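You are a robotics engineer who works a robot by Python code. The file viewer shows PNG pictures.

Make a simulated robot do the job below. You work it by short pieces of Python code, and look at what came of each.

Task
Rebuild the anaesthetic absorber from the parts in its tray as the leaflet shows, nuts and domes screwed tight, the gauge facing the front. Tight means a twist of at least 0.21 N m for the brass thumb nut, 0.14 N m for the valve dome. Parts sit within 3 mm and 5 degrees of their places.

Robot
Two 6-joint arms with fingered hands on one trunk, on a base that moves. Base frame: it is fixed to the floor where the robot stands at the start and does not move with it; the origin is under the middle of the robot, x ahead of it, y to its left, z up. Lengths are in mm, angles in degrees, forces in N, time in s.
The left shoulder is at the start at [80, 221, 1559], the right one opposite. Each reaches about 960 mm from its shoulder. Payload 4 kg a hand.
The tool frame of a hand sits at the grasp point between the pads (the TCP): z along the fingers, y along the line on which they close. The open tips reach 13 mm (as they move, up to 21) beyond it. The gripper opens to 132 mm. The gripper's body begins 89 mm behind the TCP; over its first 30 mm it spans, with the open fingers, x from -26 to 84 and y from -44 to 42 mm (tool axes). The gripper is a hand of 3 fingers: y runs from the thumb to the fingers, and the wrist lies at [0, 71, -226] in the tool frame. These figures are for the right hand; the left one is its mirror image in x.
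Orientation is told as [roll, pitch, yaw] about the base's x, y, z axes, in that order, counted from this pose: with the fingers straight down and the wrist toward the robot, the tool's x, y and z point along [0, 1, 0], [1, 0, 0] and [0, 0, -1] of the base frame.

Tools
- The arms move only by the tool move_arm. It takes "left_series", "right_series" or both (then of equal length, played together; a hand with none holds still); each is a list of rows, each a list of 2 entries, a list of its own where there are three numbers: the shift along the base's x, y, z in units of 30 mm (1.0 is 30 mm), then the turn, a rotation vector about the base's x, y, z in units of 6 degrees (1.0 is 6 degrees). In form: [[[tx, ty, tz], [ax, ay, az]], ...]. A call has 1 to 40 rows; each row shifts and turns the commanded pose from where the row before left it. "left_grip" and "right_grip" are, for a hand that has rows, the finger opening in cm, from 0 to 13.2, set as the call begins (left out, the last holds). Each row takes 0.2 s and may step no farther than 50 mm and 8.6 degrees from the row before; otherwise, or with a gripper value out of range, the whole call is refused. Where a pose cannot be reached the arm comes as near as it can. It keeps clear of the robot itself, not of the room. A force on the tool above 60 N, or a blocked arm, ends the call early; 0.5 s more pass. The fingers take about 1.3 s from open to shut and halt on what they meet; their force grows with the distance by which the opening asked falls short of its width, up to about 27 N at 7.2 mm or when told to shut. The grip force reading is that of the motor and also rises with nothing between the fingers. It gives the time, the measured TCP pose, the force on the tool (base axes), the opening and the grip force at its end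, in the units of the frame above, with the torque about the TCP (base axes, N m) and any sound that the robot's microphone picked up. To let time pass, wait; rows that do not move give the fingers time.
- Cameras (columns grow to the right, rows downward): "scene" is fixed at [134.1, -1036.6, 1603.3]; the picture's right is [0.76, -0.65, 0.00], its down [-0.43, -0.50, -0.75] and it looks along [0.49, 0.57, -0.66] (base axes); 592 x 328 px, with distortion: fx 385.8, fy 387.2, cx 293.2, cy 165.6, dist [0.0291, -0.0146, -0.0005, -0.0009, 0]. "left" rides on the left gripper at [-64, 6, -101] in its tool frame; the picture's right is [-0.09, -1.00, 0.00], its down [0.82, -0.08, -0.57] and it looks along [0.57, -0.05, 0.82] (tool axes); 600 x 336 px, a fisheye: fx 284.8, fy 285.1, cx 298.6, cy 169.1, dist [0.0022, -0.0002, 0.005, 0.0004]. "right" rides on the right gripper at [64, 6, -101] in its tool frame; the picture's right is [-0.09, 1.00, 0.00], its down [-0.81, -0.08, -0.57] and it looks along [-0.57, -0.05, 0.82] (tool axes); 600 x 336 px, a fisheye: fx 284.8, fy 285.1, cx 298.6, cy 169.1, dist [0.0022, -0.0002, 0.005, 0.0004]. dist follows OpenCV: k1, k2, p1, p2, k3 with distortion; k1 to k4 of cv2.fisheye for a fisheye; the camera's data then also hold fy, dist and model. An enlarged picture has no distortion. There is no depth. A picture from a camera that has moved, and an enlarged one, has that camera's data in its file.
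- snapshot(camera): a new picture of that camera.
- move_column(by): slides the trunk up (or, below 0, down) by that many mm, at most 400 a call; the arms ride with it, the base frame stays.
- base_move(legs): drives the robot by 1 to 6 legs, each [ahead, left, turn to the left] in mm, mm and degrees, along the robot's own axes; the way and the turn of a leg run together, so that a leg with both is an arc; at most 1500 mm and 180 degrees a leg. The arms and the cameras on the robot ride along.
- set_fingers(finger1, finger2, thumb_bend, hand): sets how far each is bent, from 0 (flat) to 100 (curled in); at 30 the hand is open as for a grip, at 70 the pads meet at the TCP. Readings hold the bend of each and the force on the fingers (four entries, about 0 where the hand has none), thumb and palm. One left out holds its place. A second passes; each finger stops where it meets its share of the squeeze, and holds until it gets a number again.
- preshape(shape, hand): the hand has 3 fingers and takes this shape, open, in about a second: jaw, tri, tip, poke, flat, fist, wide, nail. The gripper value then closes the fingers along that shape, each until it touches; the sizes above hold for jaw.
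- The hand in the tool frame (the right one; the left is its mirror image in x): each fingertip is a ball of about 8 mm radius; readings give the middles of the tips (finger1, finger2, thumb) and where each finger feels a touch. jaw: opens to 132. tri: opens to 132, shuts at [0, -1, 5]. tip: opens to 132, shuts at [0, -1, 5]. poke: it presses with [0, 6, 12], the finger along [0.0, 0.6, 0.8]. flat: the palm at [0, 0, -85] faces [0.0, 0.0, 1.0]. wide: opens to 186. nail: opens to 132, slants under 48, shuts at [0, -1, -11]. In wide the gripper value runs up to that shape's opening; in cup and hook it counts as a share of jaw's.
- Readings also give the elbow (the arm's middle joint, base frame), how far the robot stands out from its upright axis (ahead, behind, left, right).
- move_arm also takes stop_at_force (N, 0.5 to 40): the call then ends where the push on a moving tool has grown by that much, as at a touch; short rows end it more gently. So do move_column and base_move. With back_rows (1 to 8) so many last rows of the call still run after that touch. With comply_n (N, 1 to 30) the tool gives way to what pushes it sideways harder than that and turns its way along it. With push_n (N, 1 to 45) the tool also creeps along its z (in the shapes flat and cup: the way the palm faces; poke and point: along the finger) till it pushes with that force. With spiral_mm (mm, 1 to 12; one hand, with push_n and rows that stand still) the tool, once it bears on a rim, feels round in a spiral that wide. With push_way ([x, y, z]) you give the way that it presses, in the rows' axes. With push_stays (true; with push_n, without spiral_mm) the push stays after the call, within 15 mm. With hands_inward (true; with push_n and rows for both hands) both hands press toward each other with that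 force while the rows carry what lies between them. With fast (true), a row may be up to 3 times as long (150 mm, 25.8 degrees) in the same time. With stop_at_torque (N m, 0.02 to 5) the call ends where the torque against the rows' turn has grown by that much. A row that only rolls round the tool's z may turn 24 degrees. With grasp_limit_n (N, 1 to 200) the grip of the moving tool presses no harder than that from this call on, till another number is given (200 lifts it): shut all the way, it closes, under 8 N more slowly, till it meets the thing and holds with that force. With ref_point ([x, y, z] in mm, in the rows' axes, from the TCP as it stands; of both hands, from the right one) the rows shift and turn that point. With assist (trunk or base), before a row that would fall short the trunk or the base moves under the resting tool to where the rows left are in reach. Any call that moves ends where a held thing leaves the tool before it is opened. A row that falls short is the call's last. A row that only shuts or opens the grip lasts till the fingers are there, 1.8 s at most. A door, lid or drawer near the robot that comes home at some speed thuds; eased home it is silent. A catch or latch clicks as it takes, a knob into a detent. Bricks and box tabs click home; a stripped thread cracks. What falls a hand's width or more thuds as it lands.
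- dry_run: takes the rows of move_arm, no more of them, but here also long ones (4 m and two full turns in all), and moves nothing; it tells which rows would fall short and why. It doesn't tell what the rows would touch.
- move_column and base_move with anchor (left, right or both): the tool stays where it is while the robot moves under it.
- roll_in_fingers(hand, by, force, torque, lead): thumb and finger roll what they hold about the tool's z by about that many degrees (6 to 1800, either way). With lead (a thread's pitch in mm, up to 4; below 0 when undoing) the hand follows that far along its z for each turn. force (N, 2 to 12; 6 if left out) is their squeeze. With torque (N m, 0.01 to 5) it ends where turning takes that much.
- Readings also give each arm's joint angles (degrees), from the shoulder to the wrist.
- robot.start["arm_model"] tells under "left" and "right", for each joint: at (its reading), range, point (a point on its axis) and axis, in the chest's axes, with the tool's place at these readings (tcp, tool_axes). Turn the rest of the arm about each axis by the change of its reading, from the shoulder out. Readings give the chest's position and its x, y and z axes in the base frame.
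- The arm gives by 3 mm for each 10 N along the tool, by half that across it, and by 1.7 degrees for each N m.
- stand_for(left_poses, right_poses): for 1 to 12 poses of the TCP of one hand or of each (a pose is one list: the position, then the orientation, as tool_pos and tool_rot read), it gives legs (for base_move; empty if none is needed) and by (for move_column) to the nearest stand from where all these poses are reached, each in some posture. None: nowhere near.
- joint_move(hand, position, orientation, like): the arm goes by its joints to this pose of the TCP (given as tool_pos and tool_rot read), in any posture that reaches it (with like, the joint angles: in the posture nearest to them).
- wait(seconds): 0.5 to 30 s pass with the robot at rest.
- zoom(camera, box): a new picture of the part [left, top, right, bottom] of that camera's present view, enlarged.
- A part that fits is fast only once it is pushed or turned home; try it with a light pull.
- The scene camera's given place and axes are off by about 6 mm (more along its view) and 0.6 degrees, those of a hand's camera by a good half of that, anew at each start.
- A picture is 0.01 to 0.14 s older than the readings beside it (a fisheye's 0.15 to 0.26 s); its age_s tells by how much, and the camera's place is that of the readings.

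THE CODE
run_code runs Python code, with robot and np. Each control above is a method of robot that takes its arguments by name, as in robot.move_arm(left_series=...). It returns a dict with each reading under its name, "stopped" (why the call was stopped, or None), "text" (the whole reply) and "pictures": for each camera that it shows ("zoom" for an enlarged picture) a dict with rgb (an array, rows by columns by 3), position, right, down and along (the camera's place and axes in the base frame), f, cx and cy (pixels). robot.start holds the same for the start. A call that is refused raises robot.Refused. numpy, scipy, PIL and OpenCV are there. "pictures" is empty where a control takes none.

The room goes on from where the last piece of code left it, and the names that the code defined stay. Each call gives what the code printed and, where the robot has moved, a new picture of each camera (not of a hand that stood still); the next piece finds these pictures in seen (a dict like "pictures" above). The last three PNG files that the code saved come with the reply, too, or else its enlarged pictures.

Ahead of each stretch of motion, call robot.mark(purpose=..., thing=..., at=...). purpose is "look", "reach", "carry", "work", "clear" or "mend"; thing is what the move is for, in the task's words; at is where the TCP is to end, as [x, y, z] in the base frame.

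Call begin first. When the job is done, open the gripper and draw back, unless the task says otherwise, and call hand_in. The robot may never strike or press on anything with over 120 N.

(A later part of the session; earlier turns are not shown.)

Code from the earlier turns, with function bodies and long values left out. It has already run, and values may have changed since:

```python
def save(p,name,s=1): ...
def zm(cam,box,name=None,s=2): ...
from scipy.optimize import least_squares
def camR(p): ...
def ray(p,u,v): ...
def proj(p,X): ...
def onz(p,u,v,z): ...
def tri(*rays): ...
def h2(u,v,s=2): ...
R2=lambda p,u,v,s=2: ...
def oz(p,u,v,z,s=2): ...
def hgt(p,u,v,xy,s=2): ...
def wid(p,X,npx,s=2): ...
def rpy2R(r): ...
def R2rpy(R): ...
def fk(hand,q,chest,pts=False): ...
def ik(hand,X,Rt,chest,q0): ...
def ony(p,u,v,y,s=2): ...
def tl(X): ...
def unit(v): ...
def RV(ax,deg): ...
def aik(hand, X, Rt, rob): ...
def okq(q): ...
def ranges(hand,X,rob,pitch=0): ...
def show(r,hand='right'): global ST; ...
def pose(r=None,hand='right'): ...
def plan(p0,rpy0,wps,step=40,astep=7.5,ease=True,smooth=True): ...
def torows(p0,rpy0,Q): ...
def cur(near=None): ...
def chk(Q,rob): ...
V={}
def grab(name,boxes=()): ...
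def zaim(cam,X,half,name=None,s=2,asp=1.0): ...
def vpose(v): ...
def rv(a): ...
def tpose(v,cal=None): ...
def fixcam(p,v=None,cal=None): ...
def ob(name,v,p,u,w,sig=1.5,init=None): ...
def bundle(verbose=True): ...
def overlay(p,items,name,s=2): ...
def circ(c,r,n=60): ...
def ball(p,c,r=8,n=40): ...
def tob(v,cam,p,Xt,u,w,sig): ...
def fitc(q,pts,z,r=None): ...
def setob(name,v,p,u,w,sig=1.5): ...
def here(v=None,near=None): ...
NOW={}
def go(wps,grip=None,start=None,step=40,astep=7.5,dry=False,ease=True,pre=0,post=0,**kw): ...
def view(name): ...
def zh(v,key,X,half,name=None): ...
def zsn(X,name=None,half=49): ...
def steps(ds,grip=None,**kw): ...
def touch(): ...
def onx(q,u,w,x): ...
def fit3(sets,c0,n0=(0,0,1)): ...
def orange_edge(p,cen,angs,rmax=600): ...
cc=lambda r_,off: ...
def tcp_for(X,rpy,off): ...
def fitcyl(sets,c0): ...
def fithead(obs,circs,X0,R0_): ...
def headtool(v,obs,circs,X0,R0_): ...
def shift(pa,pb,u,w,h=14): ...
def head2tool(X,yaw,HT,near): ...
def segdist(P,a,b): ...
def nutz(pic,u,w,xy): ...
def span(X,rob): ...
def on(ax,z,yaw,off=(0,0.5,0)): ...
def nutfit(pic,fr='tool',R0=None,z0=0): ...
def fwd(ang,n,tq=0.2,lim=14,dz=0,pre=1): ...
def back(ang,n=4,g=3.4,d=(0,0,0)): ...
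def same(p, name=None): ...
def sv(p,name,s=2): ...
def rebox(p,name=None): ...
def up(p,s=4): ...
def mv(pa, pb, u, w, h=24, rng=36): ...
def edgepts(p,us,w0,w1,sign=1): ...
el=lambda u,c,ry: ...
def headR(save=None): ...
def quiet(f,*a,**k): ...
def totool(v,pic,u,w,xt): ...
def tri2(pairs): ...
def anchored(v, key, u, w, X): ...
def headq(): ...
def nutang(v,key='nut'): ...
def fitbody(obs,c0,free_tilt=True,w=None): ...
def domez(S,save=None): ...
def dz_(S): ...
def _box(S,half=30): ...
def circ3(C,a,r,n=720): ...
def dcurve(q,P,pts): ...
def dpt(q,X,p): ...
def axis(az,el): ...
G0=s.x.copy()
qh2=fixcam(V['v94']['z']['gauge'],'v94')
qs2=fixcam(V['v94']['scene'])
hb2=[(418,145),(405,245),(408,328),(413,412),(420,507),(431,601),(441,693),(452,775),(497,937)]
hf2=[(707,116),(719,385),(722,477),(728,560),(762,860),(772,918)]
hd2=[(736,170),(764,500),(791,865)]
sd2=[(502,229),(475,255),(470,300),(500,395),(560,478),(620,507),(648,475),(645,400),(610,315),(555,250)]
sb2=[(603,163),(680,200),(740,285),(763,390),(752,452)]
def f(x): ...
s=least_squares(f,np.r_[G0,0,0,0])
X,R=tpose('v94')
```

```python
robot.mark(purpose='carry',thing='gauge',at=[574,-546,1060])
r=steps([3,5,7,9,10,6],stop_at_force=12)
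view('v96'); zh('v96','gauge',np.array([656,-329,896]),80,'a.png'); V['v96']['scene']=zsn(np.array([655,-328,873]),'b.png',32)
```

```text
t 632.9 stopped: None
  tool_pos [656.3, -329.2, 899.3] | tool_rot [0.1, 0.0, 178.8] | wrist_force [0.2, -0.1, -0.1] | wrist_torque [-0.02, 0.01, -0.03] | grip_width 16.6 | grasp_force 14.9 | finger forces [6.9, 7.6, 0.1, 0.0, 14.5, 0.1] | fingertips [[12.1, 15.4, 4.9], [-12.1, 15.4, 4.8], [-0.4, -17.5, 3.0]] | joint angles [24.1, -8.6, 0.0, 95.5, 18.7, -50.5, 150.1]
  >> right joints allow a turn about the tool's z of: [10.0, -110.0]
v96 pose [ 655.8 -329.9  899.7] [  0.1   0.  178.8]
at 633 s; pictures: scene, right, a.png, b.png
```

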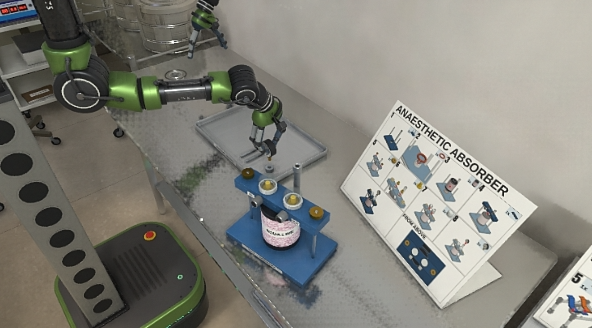

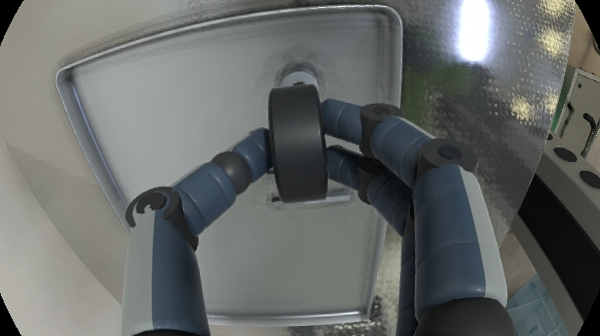

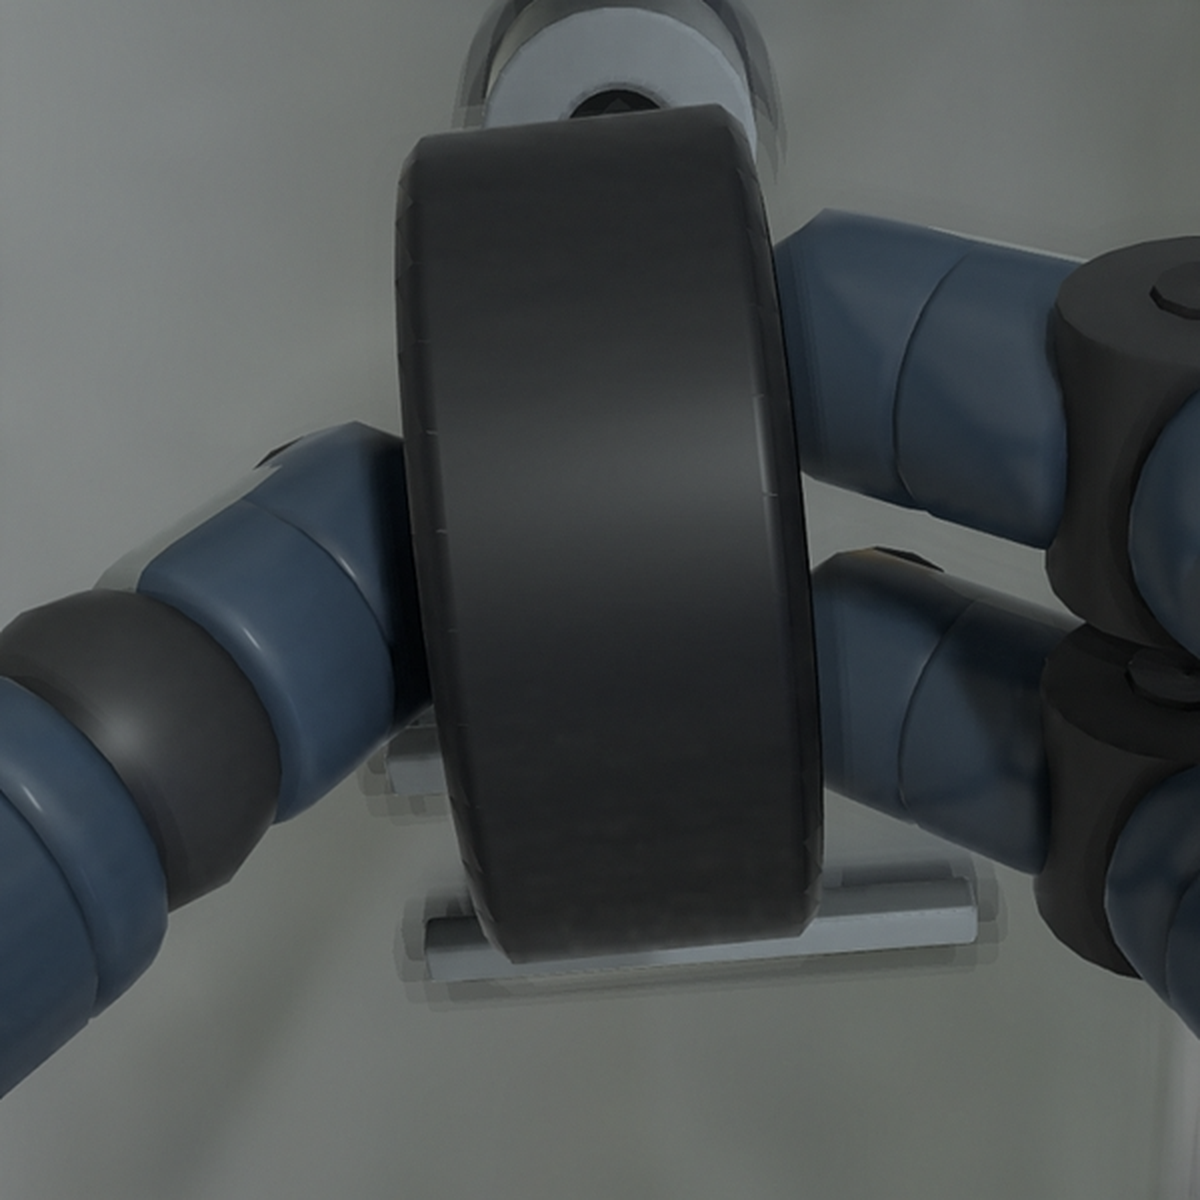

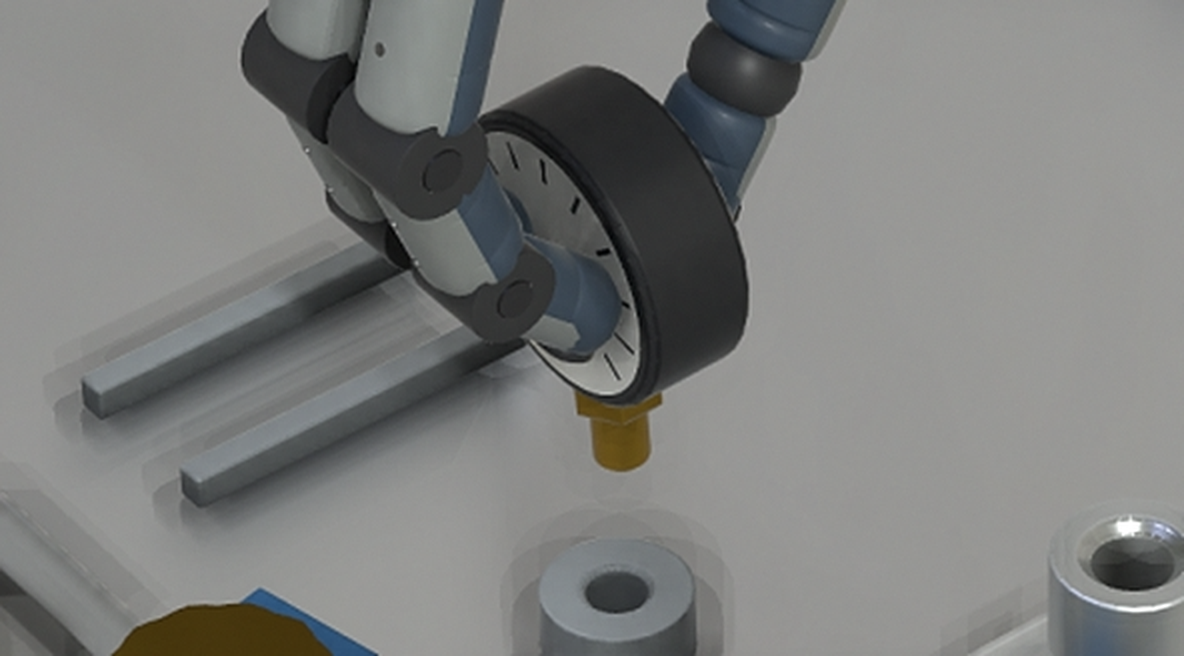

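```python
qh3=fixcam(V['v96']['z']['gauge'],'v96'); qs3=fixcam(V['v96']['scene'])
hb3=[(418,137),(415,255),(427,340),(437,432),(446,531),(456,629),(466,724),(476,810),(513,963)]
hf3=[(722,104),(757,396),(764,493),(771,580),(803,935)]
hd3=[(765,215),(797,450),(815,650),(823,790)]
sd3=[(497,131),(545,152),(590,205),(625,275),(637,340),(628,388),(610,396),(570,380),(540,352)]
sb3=[(590,66),(660,100),(720,180),(748,285),(738,345)]
def f(x):
    C=x[:3]; a=axis(x[3],x[4]); R,h,hd_,rd=x[5:9]; D=np.r_[x[9:12]]
    return np.r_[dcurve(qh3,circ3(C-a*h,a,R),hb3),dcurve(qh3,circ3(C+a*h,a,R),hf3),dcurve(qh3,circ3(C+a*hd_,a,rd),hd3),
      dcurve(qs3,circ3(C+D+a*hd_,a,rd),sd3),dcurve(qs3,circ3(C+D-a*h,a,R),sb3),D*0.3,(x[5:9]-[26,8.5,10.8,23.3])*1.0]
s=least_squares(f,np.r_[656,-329,891,179,0,26,8.5,11,23.3,0,0,0]); print(s.x.round(2),s.fun.round(2))
X,R=tpose('v96'); print('tool',(R.T@(s.x[:3]-X)).round(2),np.degrees(R.T@axis(*s.x[3:5])).round(1)); G2=s.x.copy()
Cs=s.x[:3]+s.x[9:12]
for dzz in (-44,-46,-48,-50): print(dzz,fitc(qs3,[(593,457),(603,467),(621,471),(640,466),(650,455)],Cs[2]+dzz,4.75), Cs)
print('holder',fitc(qs3,[(540,592),(560,555),(617,537),(675,555),(695,592),(675,628),(617,647),(560,630)],818),fitc(qs3,[(540,592),(560,555),(617,537),(675,555),(695,592),(675,628),(617,647),(560,630)],819))
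print('holder h',fitc(qh3,[(487,110),(510,55),(560,18),(620,8),(690,25),(735,70),(752,130)],818))
qp=fixcam(V['v92']['z']['post'],'v92')
print('post',fitc(qp,[(360,460),(385,375),(440,328),(530,297),(670,312),(810,380),(920,485),(985,600),(990,700),(925,778),(800,812),(650,785),(500,700),(395,570)],1020))
print('chamfer',fitc(qp,[(468,495),(500,425),(600,394),(720,415),(830,490),(893,620),(870,705),(790,742),(700,727),(600,685),(500,590)],1020))
print('bore',fitc(qp,[(555,500),(575,445),(640,418),(868,600),(840,655),(790,672),(720,667),(650,640),(580,575)],1017.5))
```

```text
[ 656.3 -328.7  892.4  179.1   -1.6   26.3    8.4   10.5   22.9    0.3    0.4    0.7] [ 0.6  0.3 -0.2 -0.5 -0.5 -0.4 -0.2  0.1  0.3 -0.4  0.1  0.3  0.3 -0.6  0.2  0.2  0.2  0.1  0.   0.1 -0.1 -0.2 -0.6  0.1  0.2 -0.1 -0.1 -0.5  0.4
  0.8 -0.1 -0.3  0.1  0.1  0.2  0.3 -0.1 -0.3 -0.4]
tool [-1.2 -0.4  7.3] [ 0.3 57.3  1.6]
-44 (array([ 656.8, -330.1,  849.1]), 4.75, 0.03, array([621.4, 451.8])) [ 656.6 -328.3  893.1]
-46 (array([ 658.2, -328.3,  847.1]), 4.75, 0.03, array([621.4, 451.9])) [ 656.6 -328.3  893.1]
-48 (array([ 659.5, -326.4,  845.1]), 4.75, 0.02, array([621.4, 451.9])) [ 656.6 -328.3  893.1]
-50 (array([ 660.9, -324.5,  843.1]), 4.75, 0.02, array([621.4, 452. ])) [ 656.6 -328.3  893.1]
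holder (array([ 656. , -328.5,  818. ]), np.float64(13.23), 0.48, array([617.2, 591.5])) (array([ 655.3, -329.4,  819. ]), np.float64(13.22), 0.48, array([617.2, 591.5]))
holder h (array([ 656. , -329.3,  818. ]), np.float64(12.74), 0.23, array([617.8, 143.8]))
post (array([ 574.9, -546.6, 1020. ]), np.float64(10.39), 0.2, array([684.7, 571.5]))
chamfer (array([ 574.8, -546.5, 1020. ]), np.float64(7.05), 0.22, array([688. , 572.2]))
bore (array([ 575.6, -546.1, 1017.5]), np.float64(5.32), 0.09, array([712.5, 550.5]))
at 633 s; pictures: none, as the robot has not moved
```

```python
X,R=tpose('v96'); a_t=unit(R.T@axis(G2[3],G2[4])); C_t=R.T@(G2[:3]-X)
d_t=unit(np.array([0,0,1.])-a_t*a_t[2]); tip_t=C_t+46*d_t; print(a_t*57.3,d_t*57.3,tip_t)
aw=axis(191.4,0); dw=np.array([0,0,-1.])
Rt=np.column_stack([aw,dw,np.cross(aw,dw)])@np.column_stack([a_t,d_t,np.cross(a_t,d_t)]).T
rp=R2rpy(Rt); rp[2]=rp[2]-360 if rp[2]>0 else rp[2]; print(rp.round(2))
PTn=np.array([574.5,-546.4,1020.]); Xh=PTn+[0,0,30]-Rt@tip_t; print(Xh,NOW['pose'])
W=[([652,-350,965],[0,0,-179]),([625,-440,1070],[rp[0]*.6,rp[1]*.6,-173]),([585,-525,1106],[rp[0],rp[1],rp[2]-.5]),(Xh,rp)]
go(W,dry=True)
```

```text
[ 0.3 57.3  1.6] [-0.  -1.6 57.3] [-1.2 -1.8 53.3]
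[   0.    -1.6 -168.9]
[ 574.5 -547.6 1103.4] (array([ 658. , -329.5,  898. ]), array([   0.,    0., -181.]))
[ 657. -333.  916.    0.    0. -181.] [ 25.  -8.   0.  98.  19. -54. 149.] 529 
[ 654. -345.  952.    0.    0. -179.] [ 27.  -8.   0. 104.  20. -61. 148.] 503 
[ 649. -361.  986.    0.   -0. -178.] [ 30.  -7.   0. 109.  22. -68. 146.] 481 
[ 643. -383. 1017.    0.   -0. -177.] [ 34.  -5.   0. 112.  24. -75. 143.] 465 
[ 636. -408. 1044.    0.   -1. -175.] [ 38.  -3.   0. 114.  26. -81. 140.] 456 
[ 626. -436. 1067.    0.   -1. -173.] [ 43.   0.   0. 115.  28. -88. 137.] 452 
[ 614. -466. 1086.    0.   -1. -172.] [ 47.   4.   0. 114.  31. -93. 133.] 453 
[ 599. -497. 1101.    0.   -2. -170.] [ 52.   7.   0. 113.  33. -98. 130.] 459 
[ 582. -531. 1106.    0.   -2. -169.] [  57.   10.    0.  110.   35. -101.  126.] 473 
[ 575. -548. 1103.    0.   -2. -169.] [  59.   11.    0.  108.   36. -101.  123.] 483 
10 every row is in reach
right fingertips at the last pose, as now bent (base frame): [[560.0, -562.0, 1100.0], [556.0, -538.0, 1100.0], [590.0, -544.0, 1101.0]]
at 633 s; pictures: scene
```

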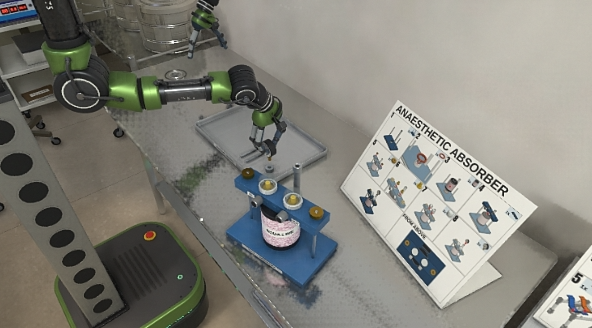

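```python
go(W)
view('v97'); zh('v97','gauge',np.array([574,-547,1075]),95,'a.png'); zh('v97','post',np.array([574,-546,1022]),40,'c.png'); V['v97']['scene']=zsn(np.array([574,-546,1058]),'b.png',46)
```

```text
t 635.9 stopped: None
  tool_pos [574.8, -547.8, 1103.4] | tool_rot [0.1, -1.7, -169.2] | wrist_force [-0.2, 0.2, -0.7] | wrist_torque [-0.02, 0.01, -0.01] | grip_width 16.5 | grasp_force 15.0 | finger forces [6.7, 7.3, 0.0, 0.0, 14.0, 0.1] | fingertips [[12.1, 15.4, 4.9], [-12.1, 15.4, 4.8], [-0.4, -17.5, 3.0]] | joint angles [58.9, 10.6, 0.0, 108.8, 36.3, -101.1, 123.3]
  >> right joints allow a turn about the tool's z of: [50.0, -20.0]
  cmd [ 574.5 -547.6 1103.4    0.    -1.6 -168.9]
v97 pose [ 573.8 -548.  1103.6] [   0.1   -1.7 -169.2]
at 636 s; pictures: scene, right, a.png, c.png, b.png
```

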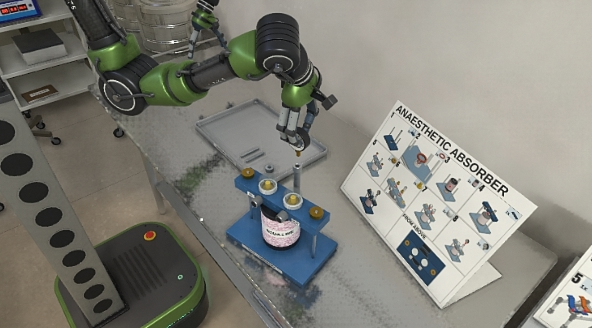

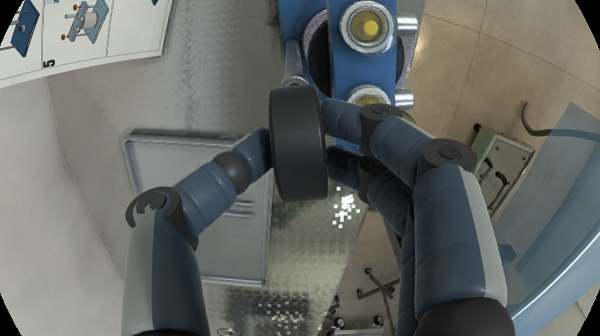

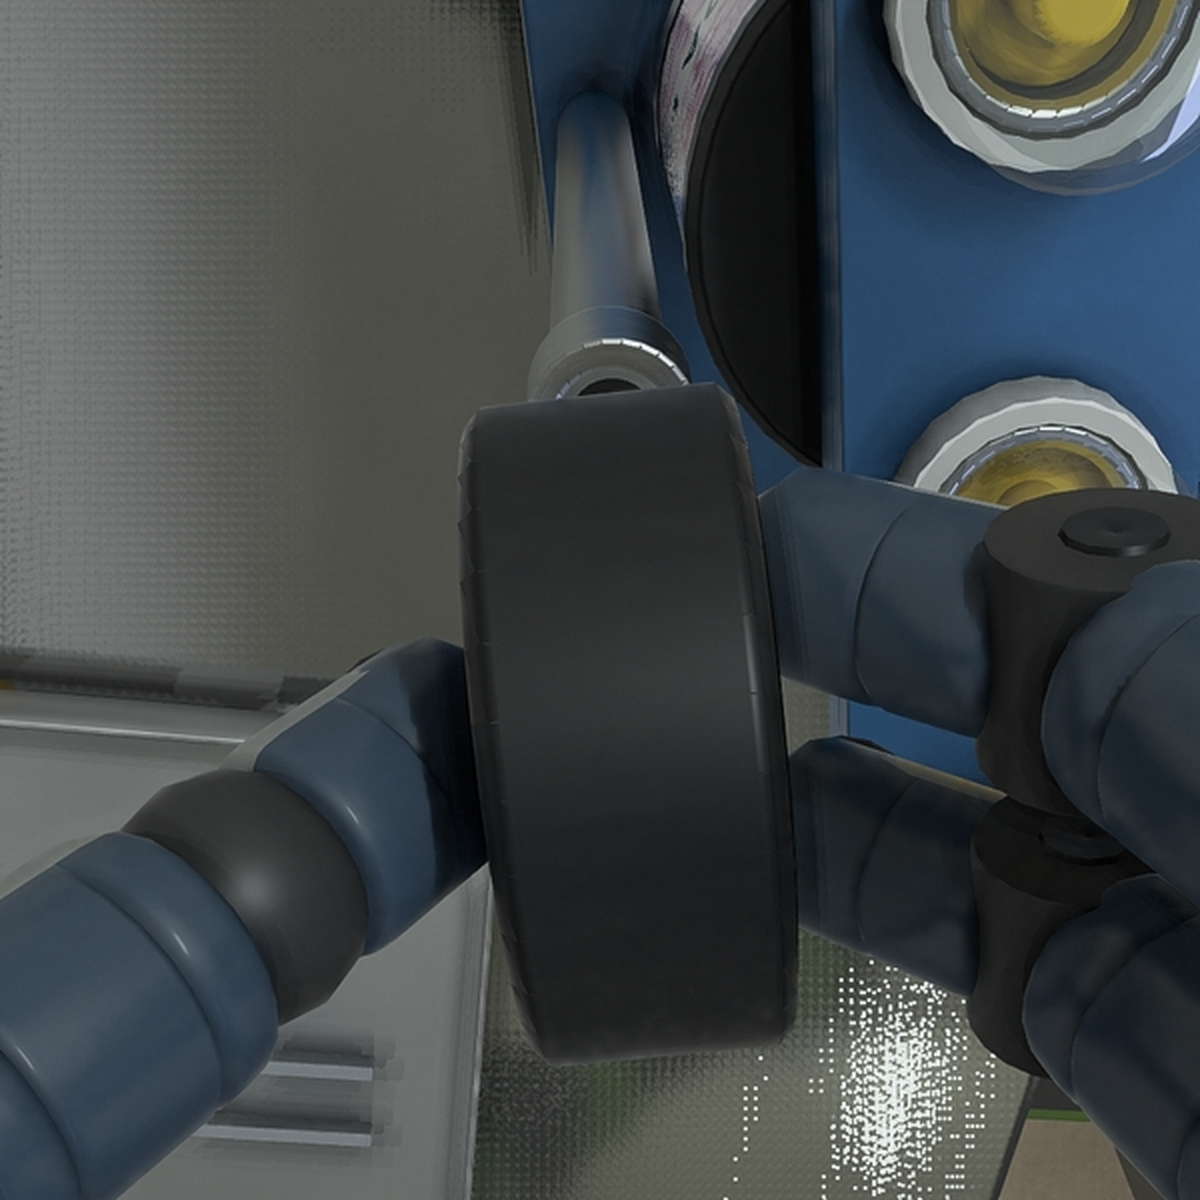

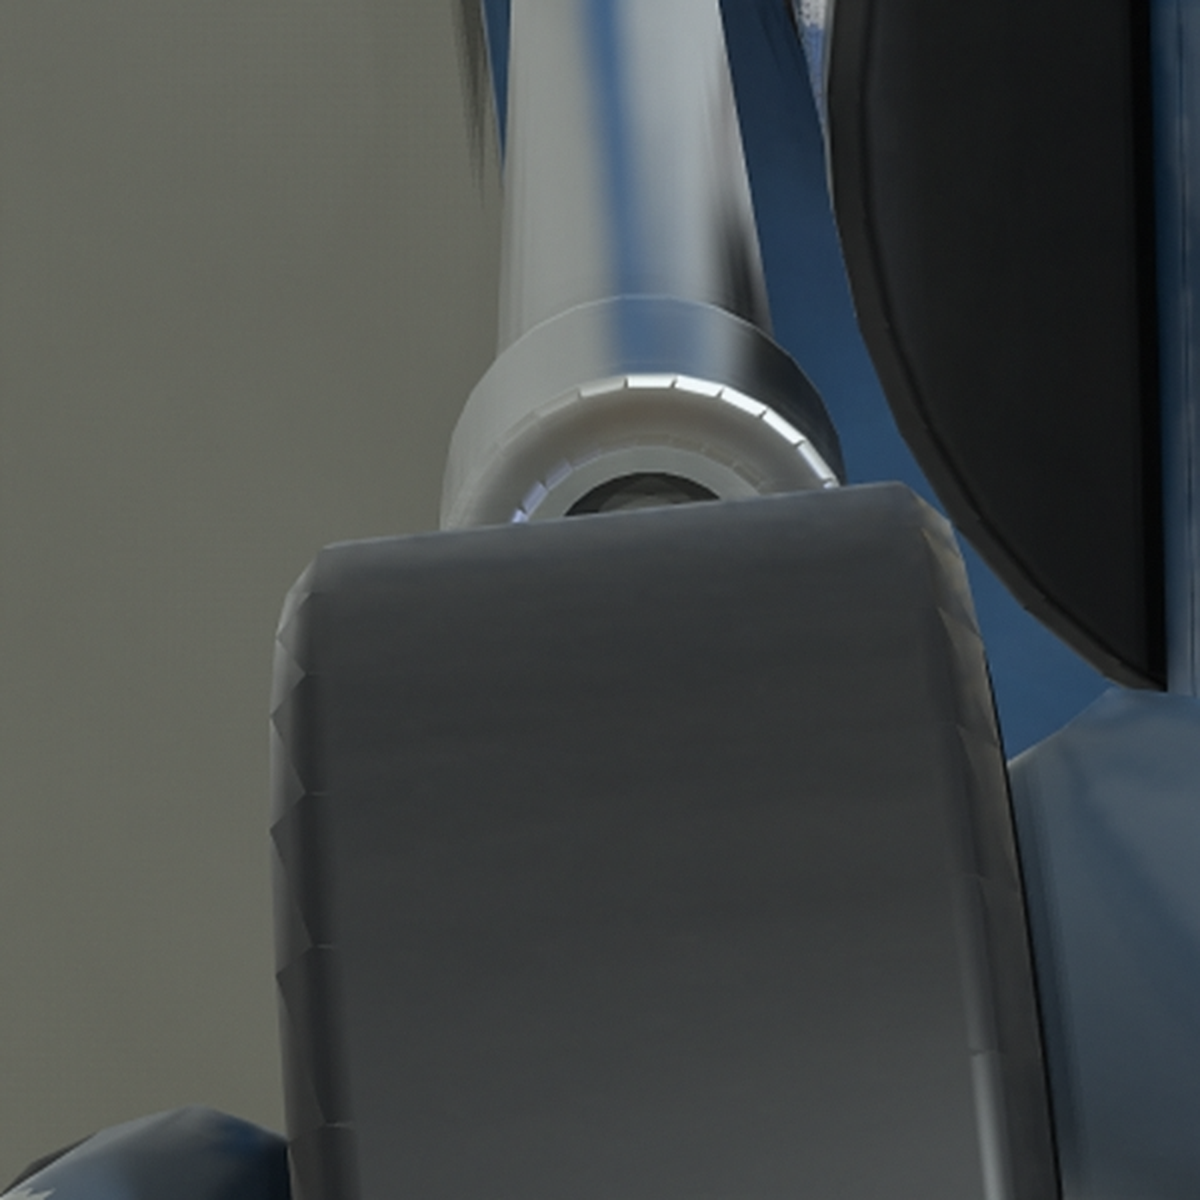

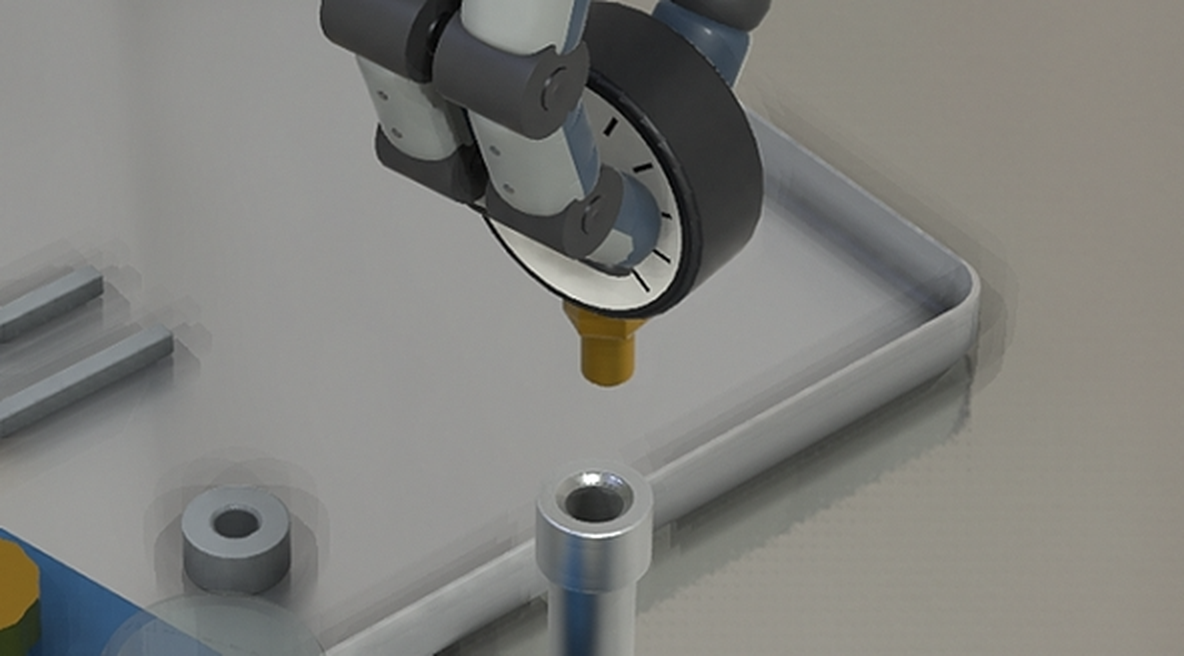

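```python
qh4=fixcam(V['v97']['z']['gauge'],'v97'); qp4=fixcam(V['v97']['z']['post'],'v97'); qs4=fixcam(V['v97']['scene'])
zm('scene',[282,140,314,175],'b.png'); V['v97']['scene2']=zsn(np.array([574,-546,1050]),'c.png',32)
hb4=[(478,408),(476,502),(482,567),(491,642),(498,722),(505,803),(513,880),(549,1063)]
hf4=[(712,383),(748,615),(754,694),(760,772),(783,1043)]
hd4=[(757,490),(778,650),(793,800),(799,940)]
pb4=[(323,547),(312,678),(320,795),(330,947),(346,1127)]
pf4=[(897,483),(962,875),(975,1050)]
pd4=[(990,670),(1022,890),(1055,1180)]
sd4=[(590,80),(630,110),(665,165),(683,225),(678,275),(655,303),(620,310),(570,295),(520,255),(490,218)]
sb4=[(620,5),(680,35),(730,95),(760,170),(757,230)]
def f(x):
    C=x[:3]; a=axis(x[3],x[4]); R,h,hd_,rd=x[5:9]; D=np.r_[x[9:12]]
    return np.r_[dcurve(qh4,circ3(C-a*h,a,R),hb4),dcurve(qh4,circ3(C+a*h,a,R),hf4),dcurve(qh4,circ3(C+a*hd_,a,rd),hd4),
      dcurve(qp4,circ3(C-a*h,a,R),pb4),dcurve(qp4,circ3(C+a*h,a,R),pf4),dcurve(qp4,circ3(C+a*hd_,a,rd),pd4),
      dcurve(qs4,circ3(C+D+a*hd_,a,rd),sd4),dcurve(qs4,circ3(C+D-a*h,a,R),sb4),D*0.3,(x[5:9]-[26,8.5,10.8,23.3])*1.0]
s=least_squares(f,np.r_[574,-546,1096,191,0,26,8.5,11,23.3,0,0,0]); print(s.x.round(2),s.fun.round(2))
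X,R=tpose('v97'); print('tool',(R.T@(s.x[:3]-X)).round(2),np.degrees(R.T@axis(*s.x[3:5])).round(1)); G3=s.x.copy()
Cs=s.x[:3]+s.x[9:12]
for dzz in (-44,-46,-48): print(dzz,fitc(qs4,[(582,372),(590,382),(607,387),(625,382),(634,372)],Cs[2]+dzz,4.65), Cs)
print('post scene',fitc(qs4,[(536,503),(550,473),(594,459),(638,473),(653,503),(638,532),(594,547),(550,532)],1020))
print('post hand',fitc(qp4,[(457,520),(488,455),(530,410),(577,388),(625,375),(675,374),(724,387),(768,408),(805,440),(838,483)],1020))
print('post hand r',fitc(qp4,[(457,520),(488,455),(530,410),(577,388),(625,375),(675,374),(724,387),(768,408),(805,440),(838,483)],1020,10.4))
print('head edge',[onz(qh4,*h2(u,v),971).round(1) for u,v in [(836,10),(842,300),(846,465),(848,730)]])
```

```text
[ 574.2 -548.4 1099.1  191.    -0.4   25.9    8.2   10.    23.5   -0.8   -0.    -1.1] [ 0.2  0.1 -0.1 -0.3 -0.3 -0.1  0.1  0.3 -0.1 -0.1  0.1  0.2 -0.6 -0.1 -0.  -0.1  0.   0.1  0.2  0.  -0.  -0.1 -0.1 -0.1  0.2  0.   0.1  0.2  0.4
  0.6 -0.1 -0.3 -0.1  0.2  0.1 -0.1 -0.3 -0.  -0.4 -0.1 -0.5 -0.3  0.4 -0.2 -0.  -0.3 -0.1 -0.3 -0.8  0.2]
tool [ 0.5 -0.5  4.5] [ 0.2 57.3  2.2]
-44 (array([ 572.2, -550.7, 1054. ]), 4.65, 0.14, array([607.6, 369.2])) [ 573.5 -548.5 1098. ]
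-46 (array([ 573.8, -549. , 1052. ]), 4.65, 0.14, array([607.6, 369.3])) [ 573.5 -548.5 1098. ]
-48 (array([ 575.4, -547.2, 1050. ]), 4.65, 0.14, array([607.6, 369.3])) [ 573.5 -548.5 1098. ]
post scene (array([ 573.3, -546.9, 1020. ]), np.float64(11.14), 0.76, array([594.2, 502.3]))
post hand (array([ 573.8, -546. , 1020. ]), np.float64(10.05), 0.14, array([653.1, 581.3]))
post hand r (array([ 573.8, -545.6, 1020. ]), 10.4, 0.26, array([653.7, 589.8]))
head edge [array([ 546.9, -587.3,  971. ]), array([ 539.8, -550.4,  971. ]), array([ 534.9, -526. ,  971. ]), array([ 526.6, -479.7,  971. ])]
at 636 s; pictures: b.png, c.png
```

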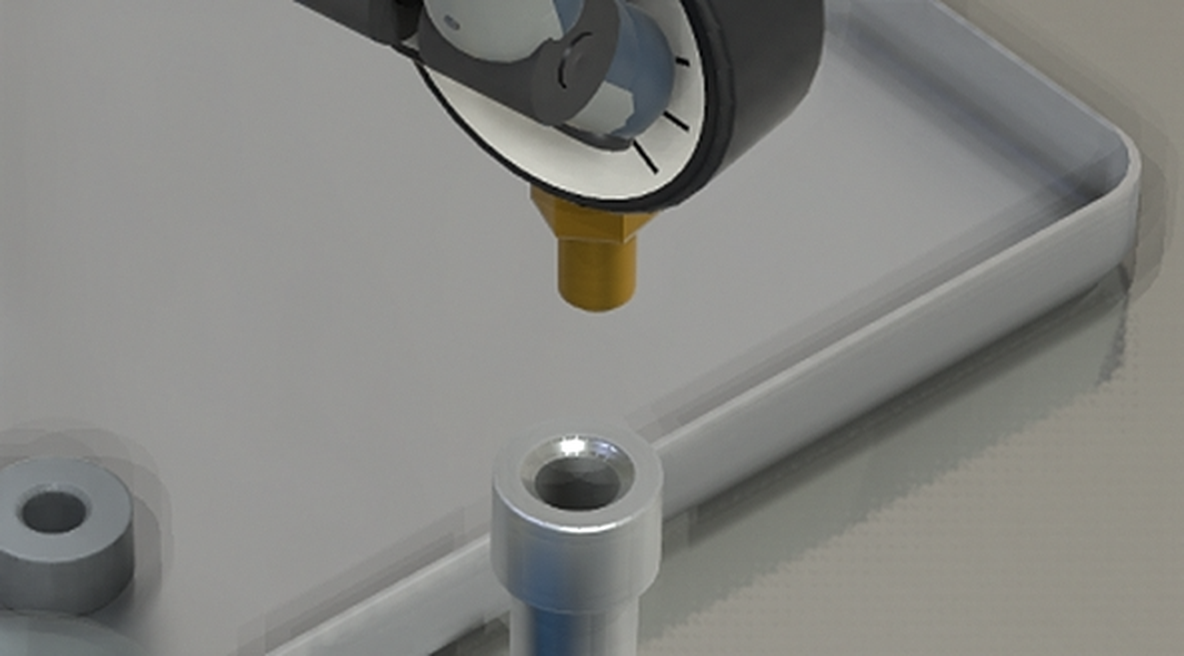

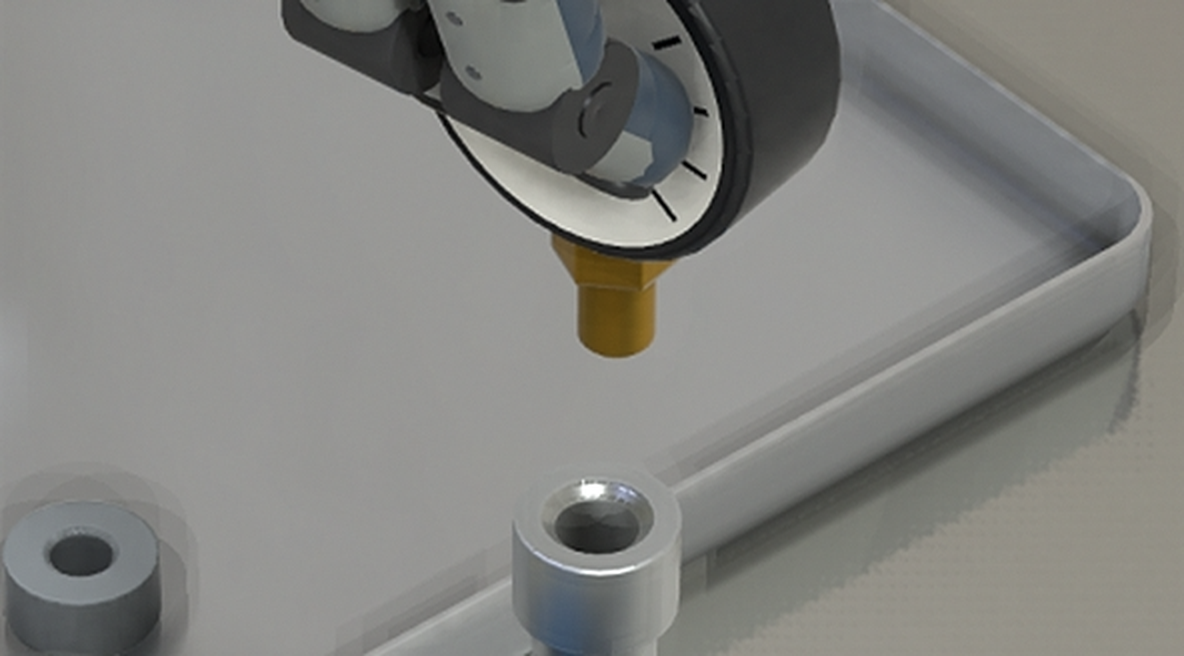

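```python
t3=fixcam(V['v96']['z']['gauge'],'v96'); t4=fixcam(V['v97']['z']['gauge'],'v97')
X3,R3=tpose('v96'); X4,R4=tpose('v97')
for p3,p4 in [((418,137),(478,408)),((722,104),(712,383)),((513,963),(549,1063)),((803,935),(783,1043)),((446,531),(498,722)),((764,493),(754,694)),((437,432),(491,642)),((358,422),(428,638)),((828,209),(808,467))]:
    o3,d3=ray(t3,*h2(*p3)); o4,d4=ray(t4,*h2(*p4)); print(p3,((R4.T@unit(d4)-R3.T@unit(d3))*105).round(2))
```

```text
(418, 137) [0.1 0.1 0. ]
(722, 104) [ 0.  -0.4  0. ]
(513, 963) [ 0.2 -0.2  0.1]
(803, 935) [ 0.1 -0.   0.1]
(446, 531) [ 0.1 -0.1  0. ]
(764, 493) [-0.1  0.1 -0.1]
(437, 432) [ 0.1 -0.   0.1]
(358, 422) [-0.1 -0.1 -0.1]
(828, 209) [-0.1  0.3 -0. ]
at 636 s; pictures: none, as the robot has not moved
```

```python
r=steps([[-0.3,1.0,-5],[-0.3,1.0,-8],-8,-4,-2],stop_at_force=4)
view('v98'); V['v98']['scene']=zsn(np.array([574,-546,1030]),'c.png',22)
```

```text
t 637.6 stopped: None
  tool_pos [573.7, -545.5, 1077.0] | tool_rot [0.1, -1.7, -169.2] | wrist_force [-0.3, 0.3, -0.2] | wrist_torque [-0.03, -0.01, 0.02] | grip_width 16.5 | grasp_force 14.8 | finger forces [6.8, 7.4, 0.0, 0.1, 14.2, 0.1] | fingertips [[12.1, 15.4, 4.9], [-12.1, 15.4, 4.8], [-0.4, -17.5, 3.0]] | joint angles [59.0, 8.8, 0.0, 106.5, 35.9, -97.9, 120.9]
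  >> right joints allow a turn about the tool's z of: [50.0, -30.0]
v98 pose [ 572.7 -545.7 1077.8] [   0.1   -1.7 -169.2]
at 638 s; pictures: scene, right, c.png
```

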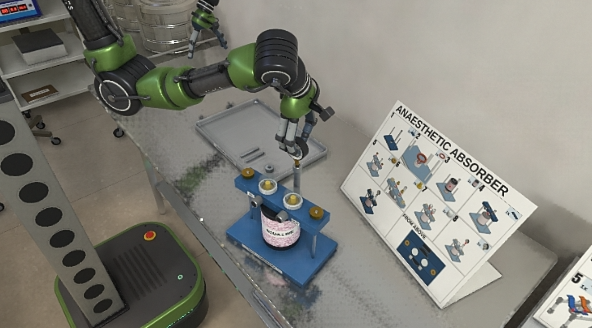

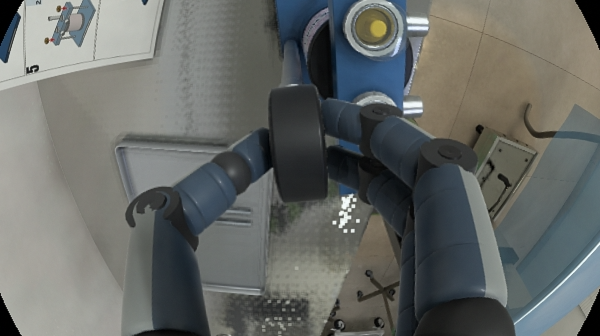

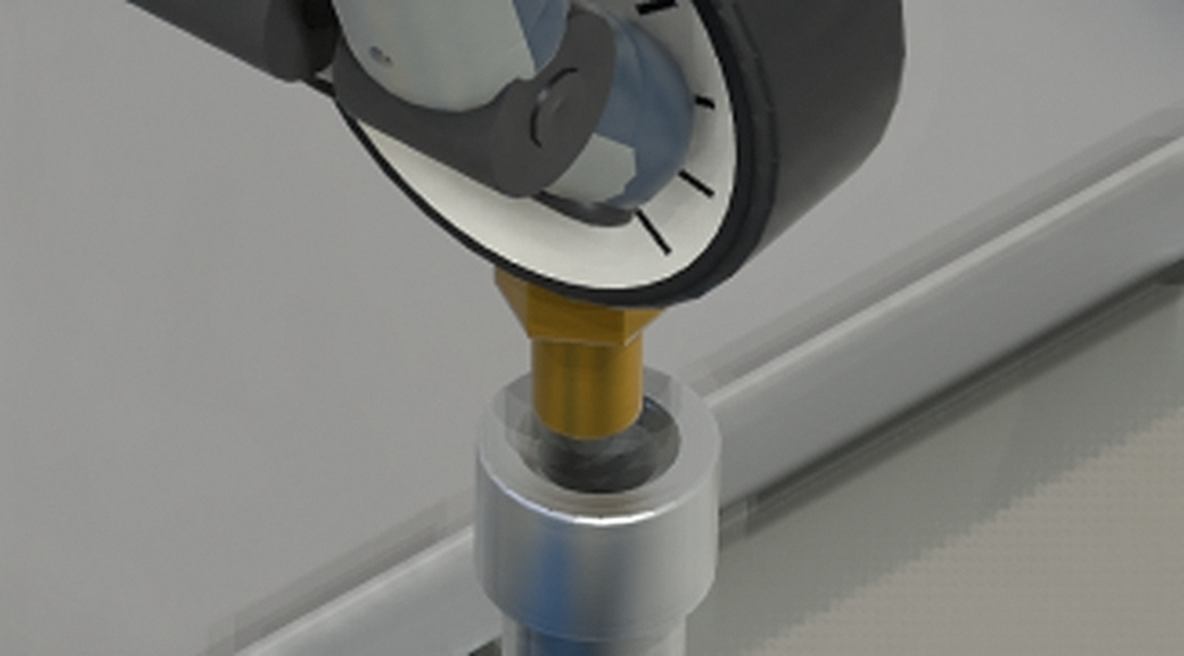

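```python
robot.mark(purpose='work',thing='gauge',at=[574.3,-546,1058])
r=steps([[0.55,-0.4,-2],-3,-3,-3,-3,-2.5,-2,-1.5,-1.5],stop_at_force=7)
print([l for l in r['text'].split('\n') if 'sound' in l or 'hear' in l or 'click' in l])
view('v99'); V['v99']['scene']=zsn(np.array([574,-546,1030]),'c.png',26)
```

```text
t 640.2 stopped: stopped in row 9 (right hand): the force on the tool changed by as much as was asked; the commanded pose now lies on the row's line, as far along as the tool got
  tool_pos [573.9, -545.9, 1059.4] | tool_rot [0.1, -1.7, -169.2] | wrist_force [1.3, -1.1, 1.1] | wrist_torque [0.0, 0.0, 0.01] | grip_width 16.7 | grasp_force 14.7 | finger forces [7.0, 8.3, 0.0, 0.0, 16.9, 0.0] | fingertips [[12.1, 15.4, 4.9], [-12.1, 15.4, 4.8], [-0.4, -17.5, 3.0]] | joint angles [58.9, 8.0, 0.0, 104.4, 35.8, -95.4, 119.2]
  >> right joints allow a turn about the tool's z of: [50.0, -30.0] / heard: snap / stopped in row 9 (right hand): the force on the tool changed by as much as was asked; the commanded pose now lies on the row's line, as far along as the tool got
['heard: snap']
v99 pose [ 573.7 -546.  1059.8] [   0.1   -1.7 -169.2]
at 640 s; pictures: scene, right, c.png
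```

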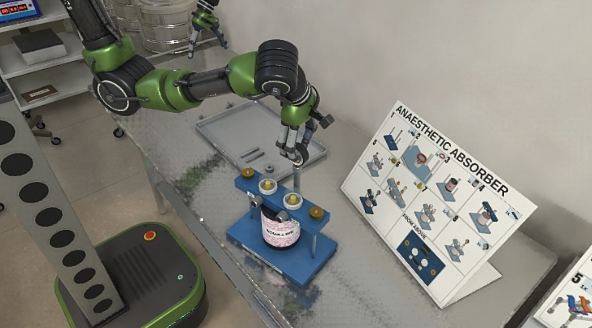

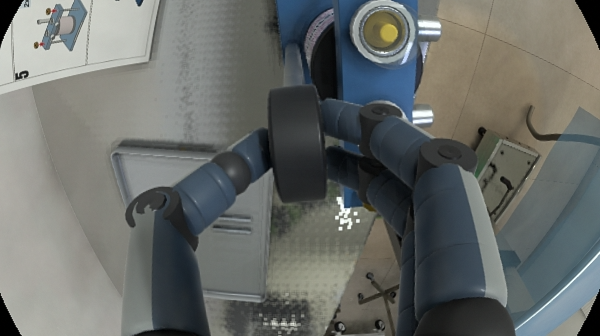

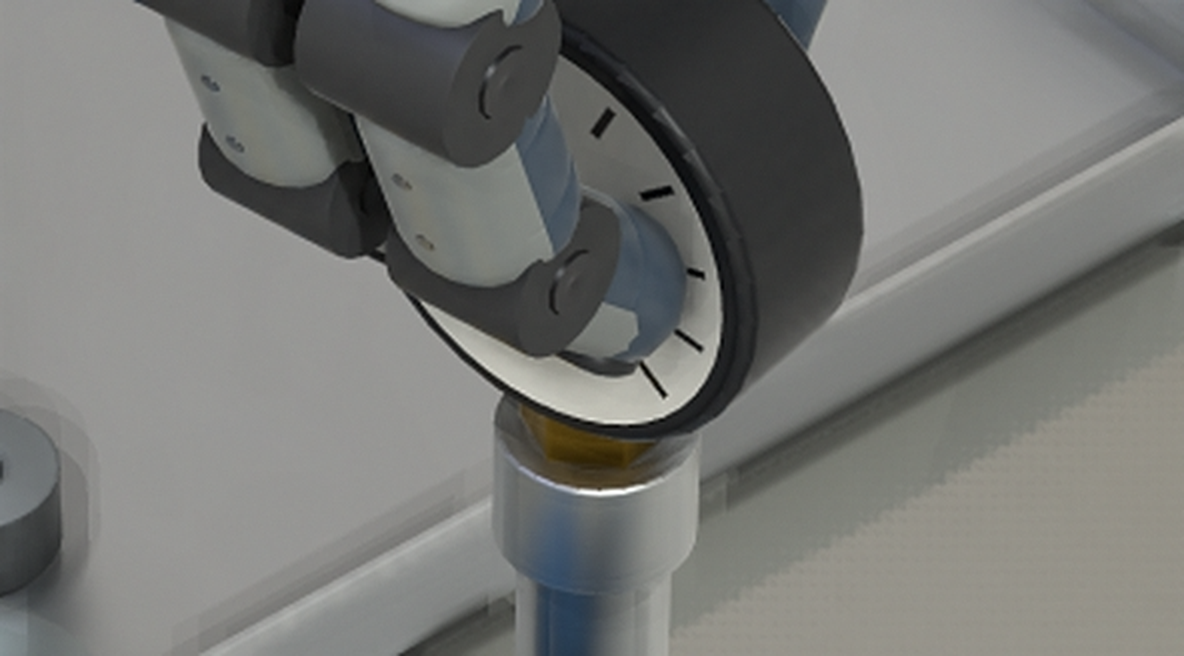

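```python
r=steps([-1.2,-1.2,-1.2,-1.2],stop_at_force=10)
print([l for l in r['text'].split('\n') if 'hear' in l])
V['v99']['scene2']=zsn(np.array([574,-546,1025]),'a.png',18)
r=steps([0.8,0.8,0.7,0.7,0,0],stop_at_force=5)
print([l for l in r['text'].split('\n') if 'hear' in l or 'right_mean' in l])
V['v99']['scene3']=zsn(np.array([574,-546,1025]),'b.png',18)
```

```text
t 641.4 stopped: None
  tool_pos [573.8, -546.0, 1058.9] | tool_rot [0.5, -1.5, -169.2] | wrist_force [1.2, -1.2, 7.4] | wrist_torque [-0.01, -0.05, -0.01] | grip_width 17.5 | grasp_force 14.8 | finger forces [7.3, 8.7, 0.0, 0.0, 17.6, 0.0] | fingertips [[11.7, 14.2, 5.2], [-12.1, 14.2, 4.4], [-0.4, -17.5, 3.0]] | joint angles [59.0, 8.0, 0.0, 104.2, 35.8, -95.2, 118.9]
  >> right joints allow a turn about the tool's z of: [50.0, -30.0]
[]
t 642.7 stopped: None
  tool_pos [573.7, -546.0, 1059.2] | tool_rot [0.3, -1.5, -169.2] | wrist_force [2.6, -1.5, 2.5] | wrist_torque [0.03, -0.05, 0.0] | grip_width 17.5 | grasp_force 15.3 | finger forces [7.0, 8.2, 0.0, 0.0, 17.1, 0.0] | fingertips [[11.7, 14.2, 5.2], [-12.1, 14.2, 4.4], [-0.4, -17.5, 3.0]] | joint angles [59.0, 8.1, 0.0, 104.3, 35.8, -95.4, 119.1]
  >> right joints allow a turn about the tool's z of: [50.0, -30.0]
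['right_mean force: [2.08, -1.06, 2.23]']
at 643 s; pictures: scene, a.png, b.png
```

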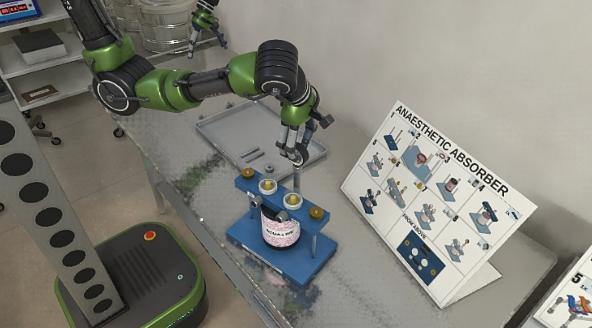

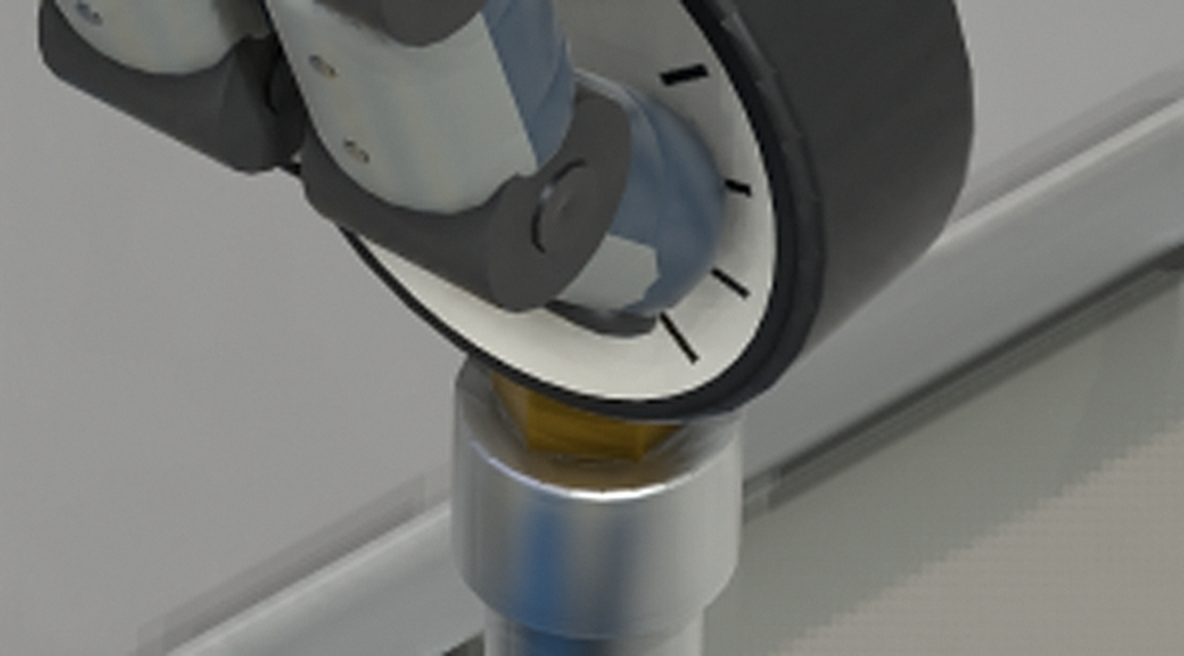

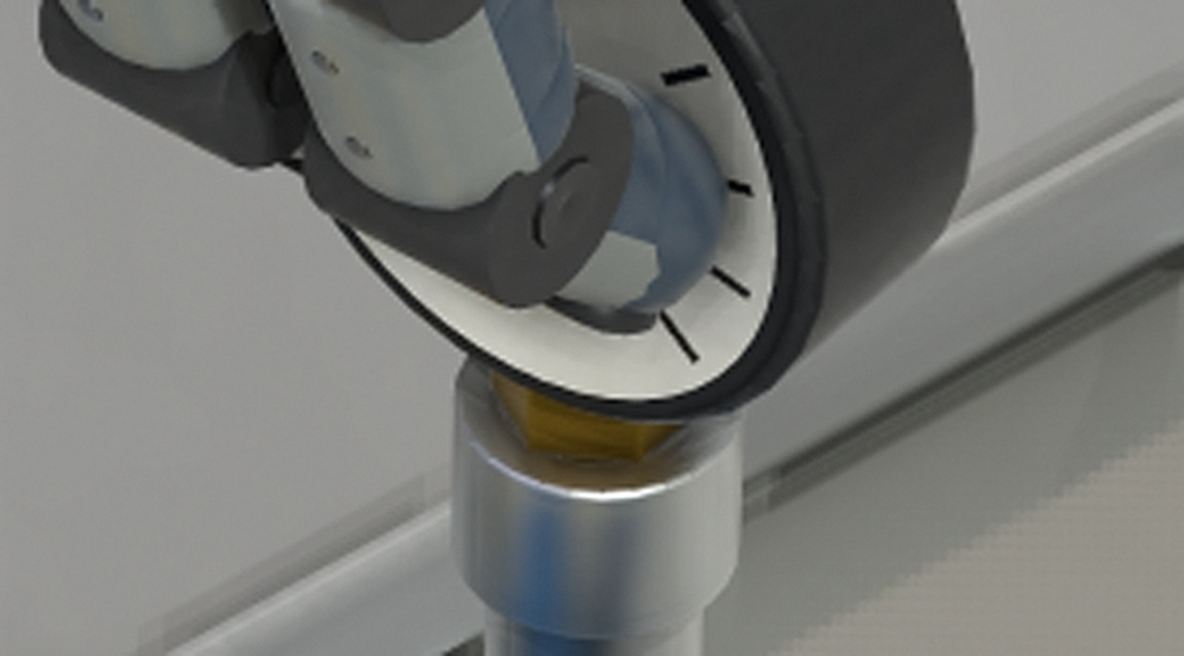

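```python
r=steps([0.8,0.8,0.7,0.7,0,0,0],stop_at_force=6)
print([l for l in r['text'].split('\n') if 'hear' in l or 'right_mean' in l])
V['v99']['scene4']=zsn(np.array([574,-546,1025]),'b.png',18)
```

```text
t 644.3 stopped: None
  tool_pos [573.7, -546.1, 1059.7] | tool_rot [0.1, -1.6, -169.0] | wrist_force [1.9, -1.8, -4.0] | wrist_torque [-0.03, -0.04, -0.02] | grip_width 17.5 | grasp_force 15.7 | finger forces [6.6, 7.7, 0.1, 0.0, 16.4, 0.0] | fingertips [[11.7, 14.2, 5.2], [-12.1, 14.2, 4.4], [-0.4, -17.5, 3.0]] | joint angles [58.9, 8.1, 0.0, 104.5, 35.8, -95.6, 119.3]
  >> right joints allow a turn about the tool's z of: [50.0, -30.0]
['right_mean force: [2.17, -2.15, -3.45]']
at 644 s; pictures: scene, b.png
```

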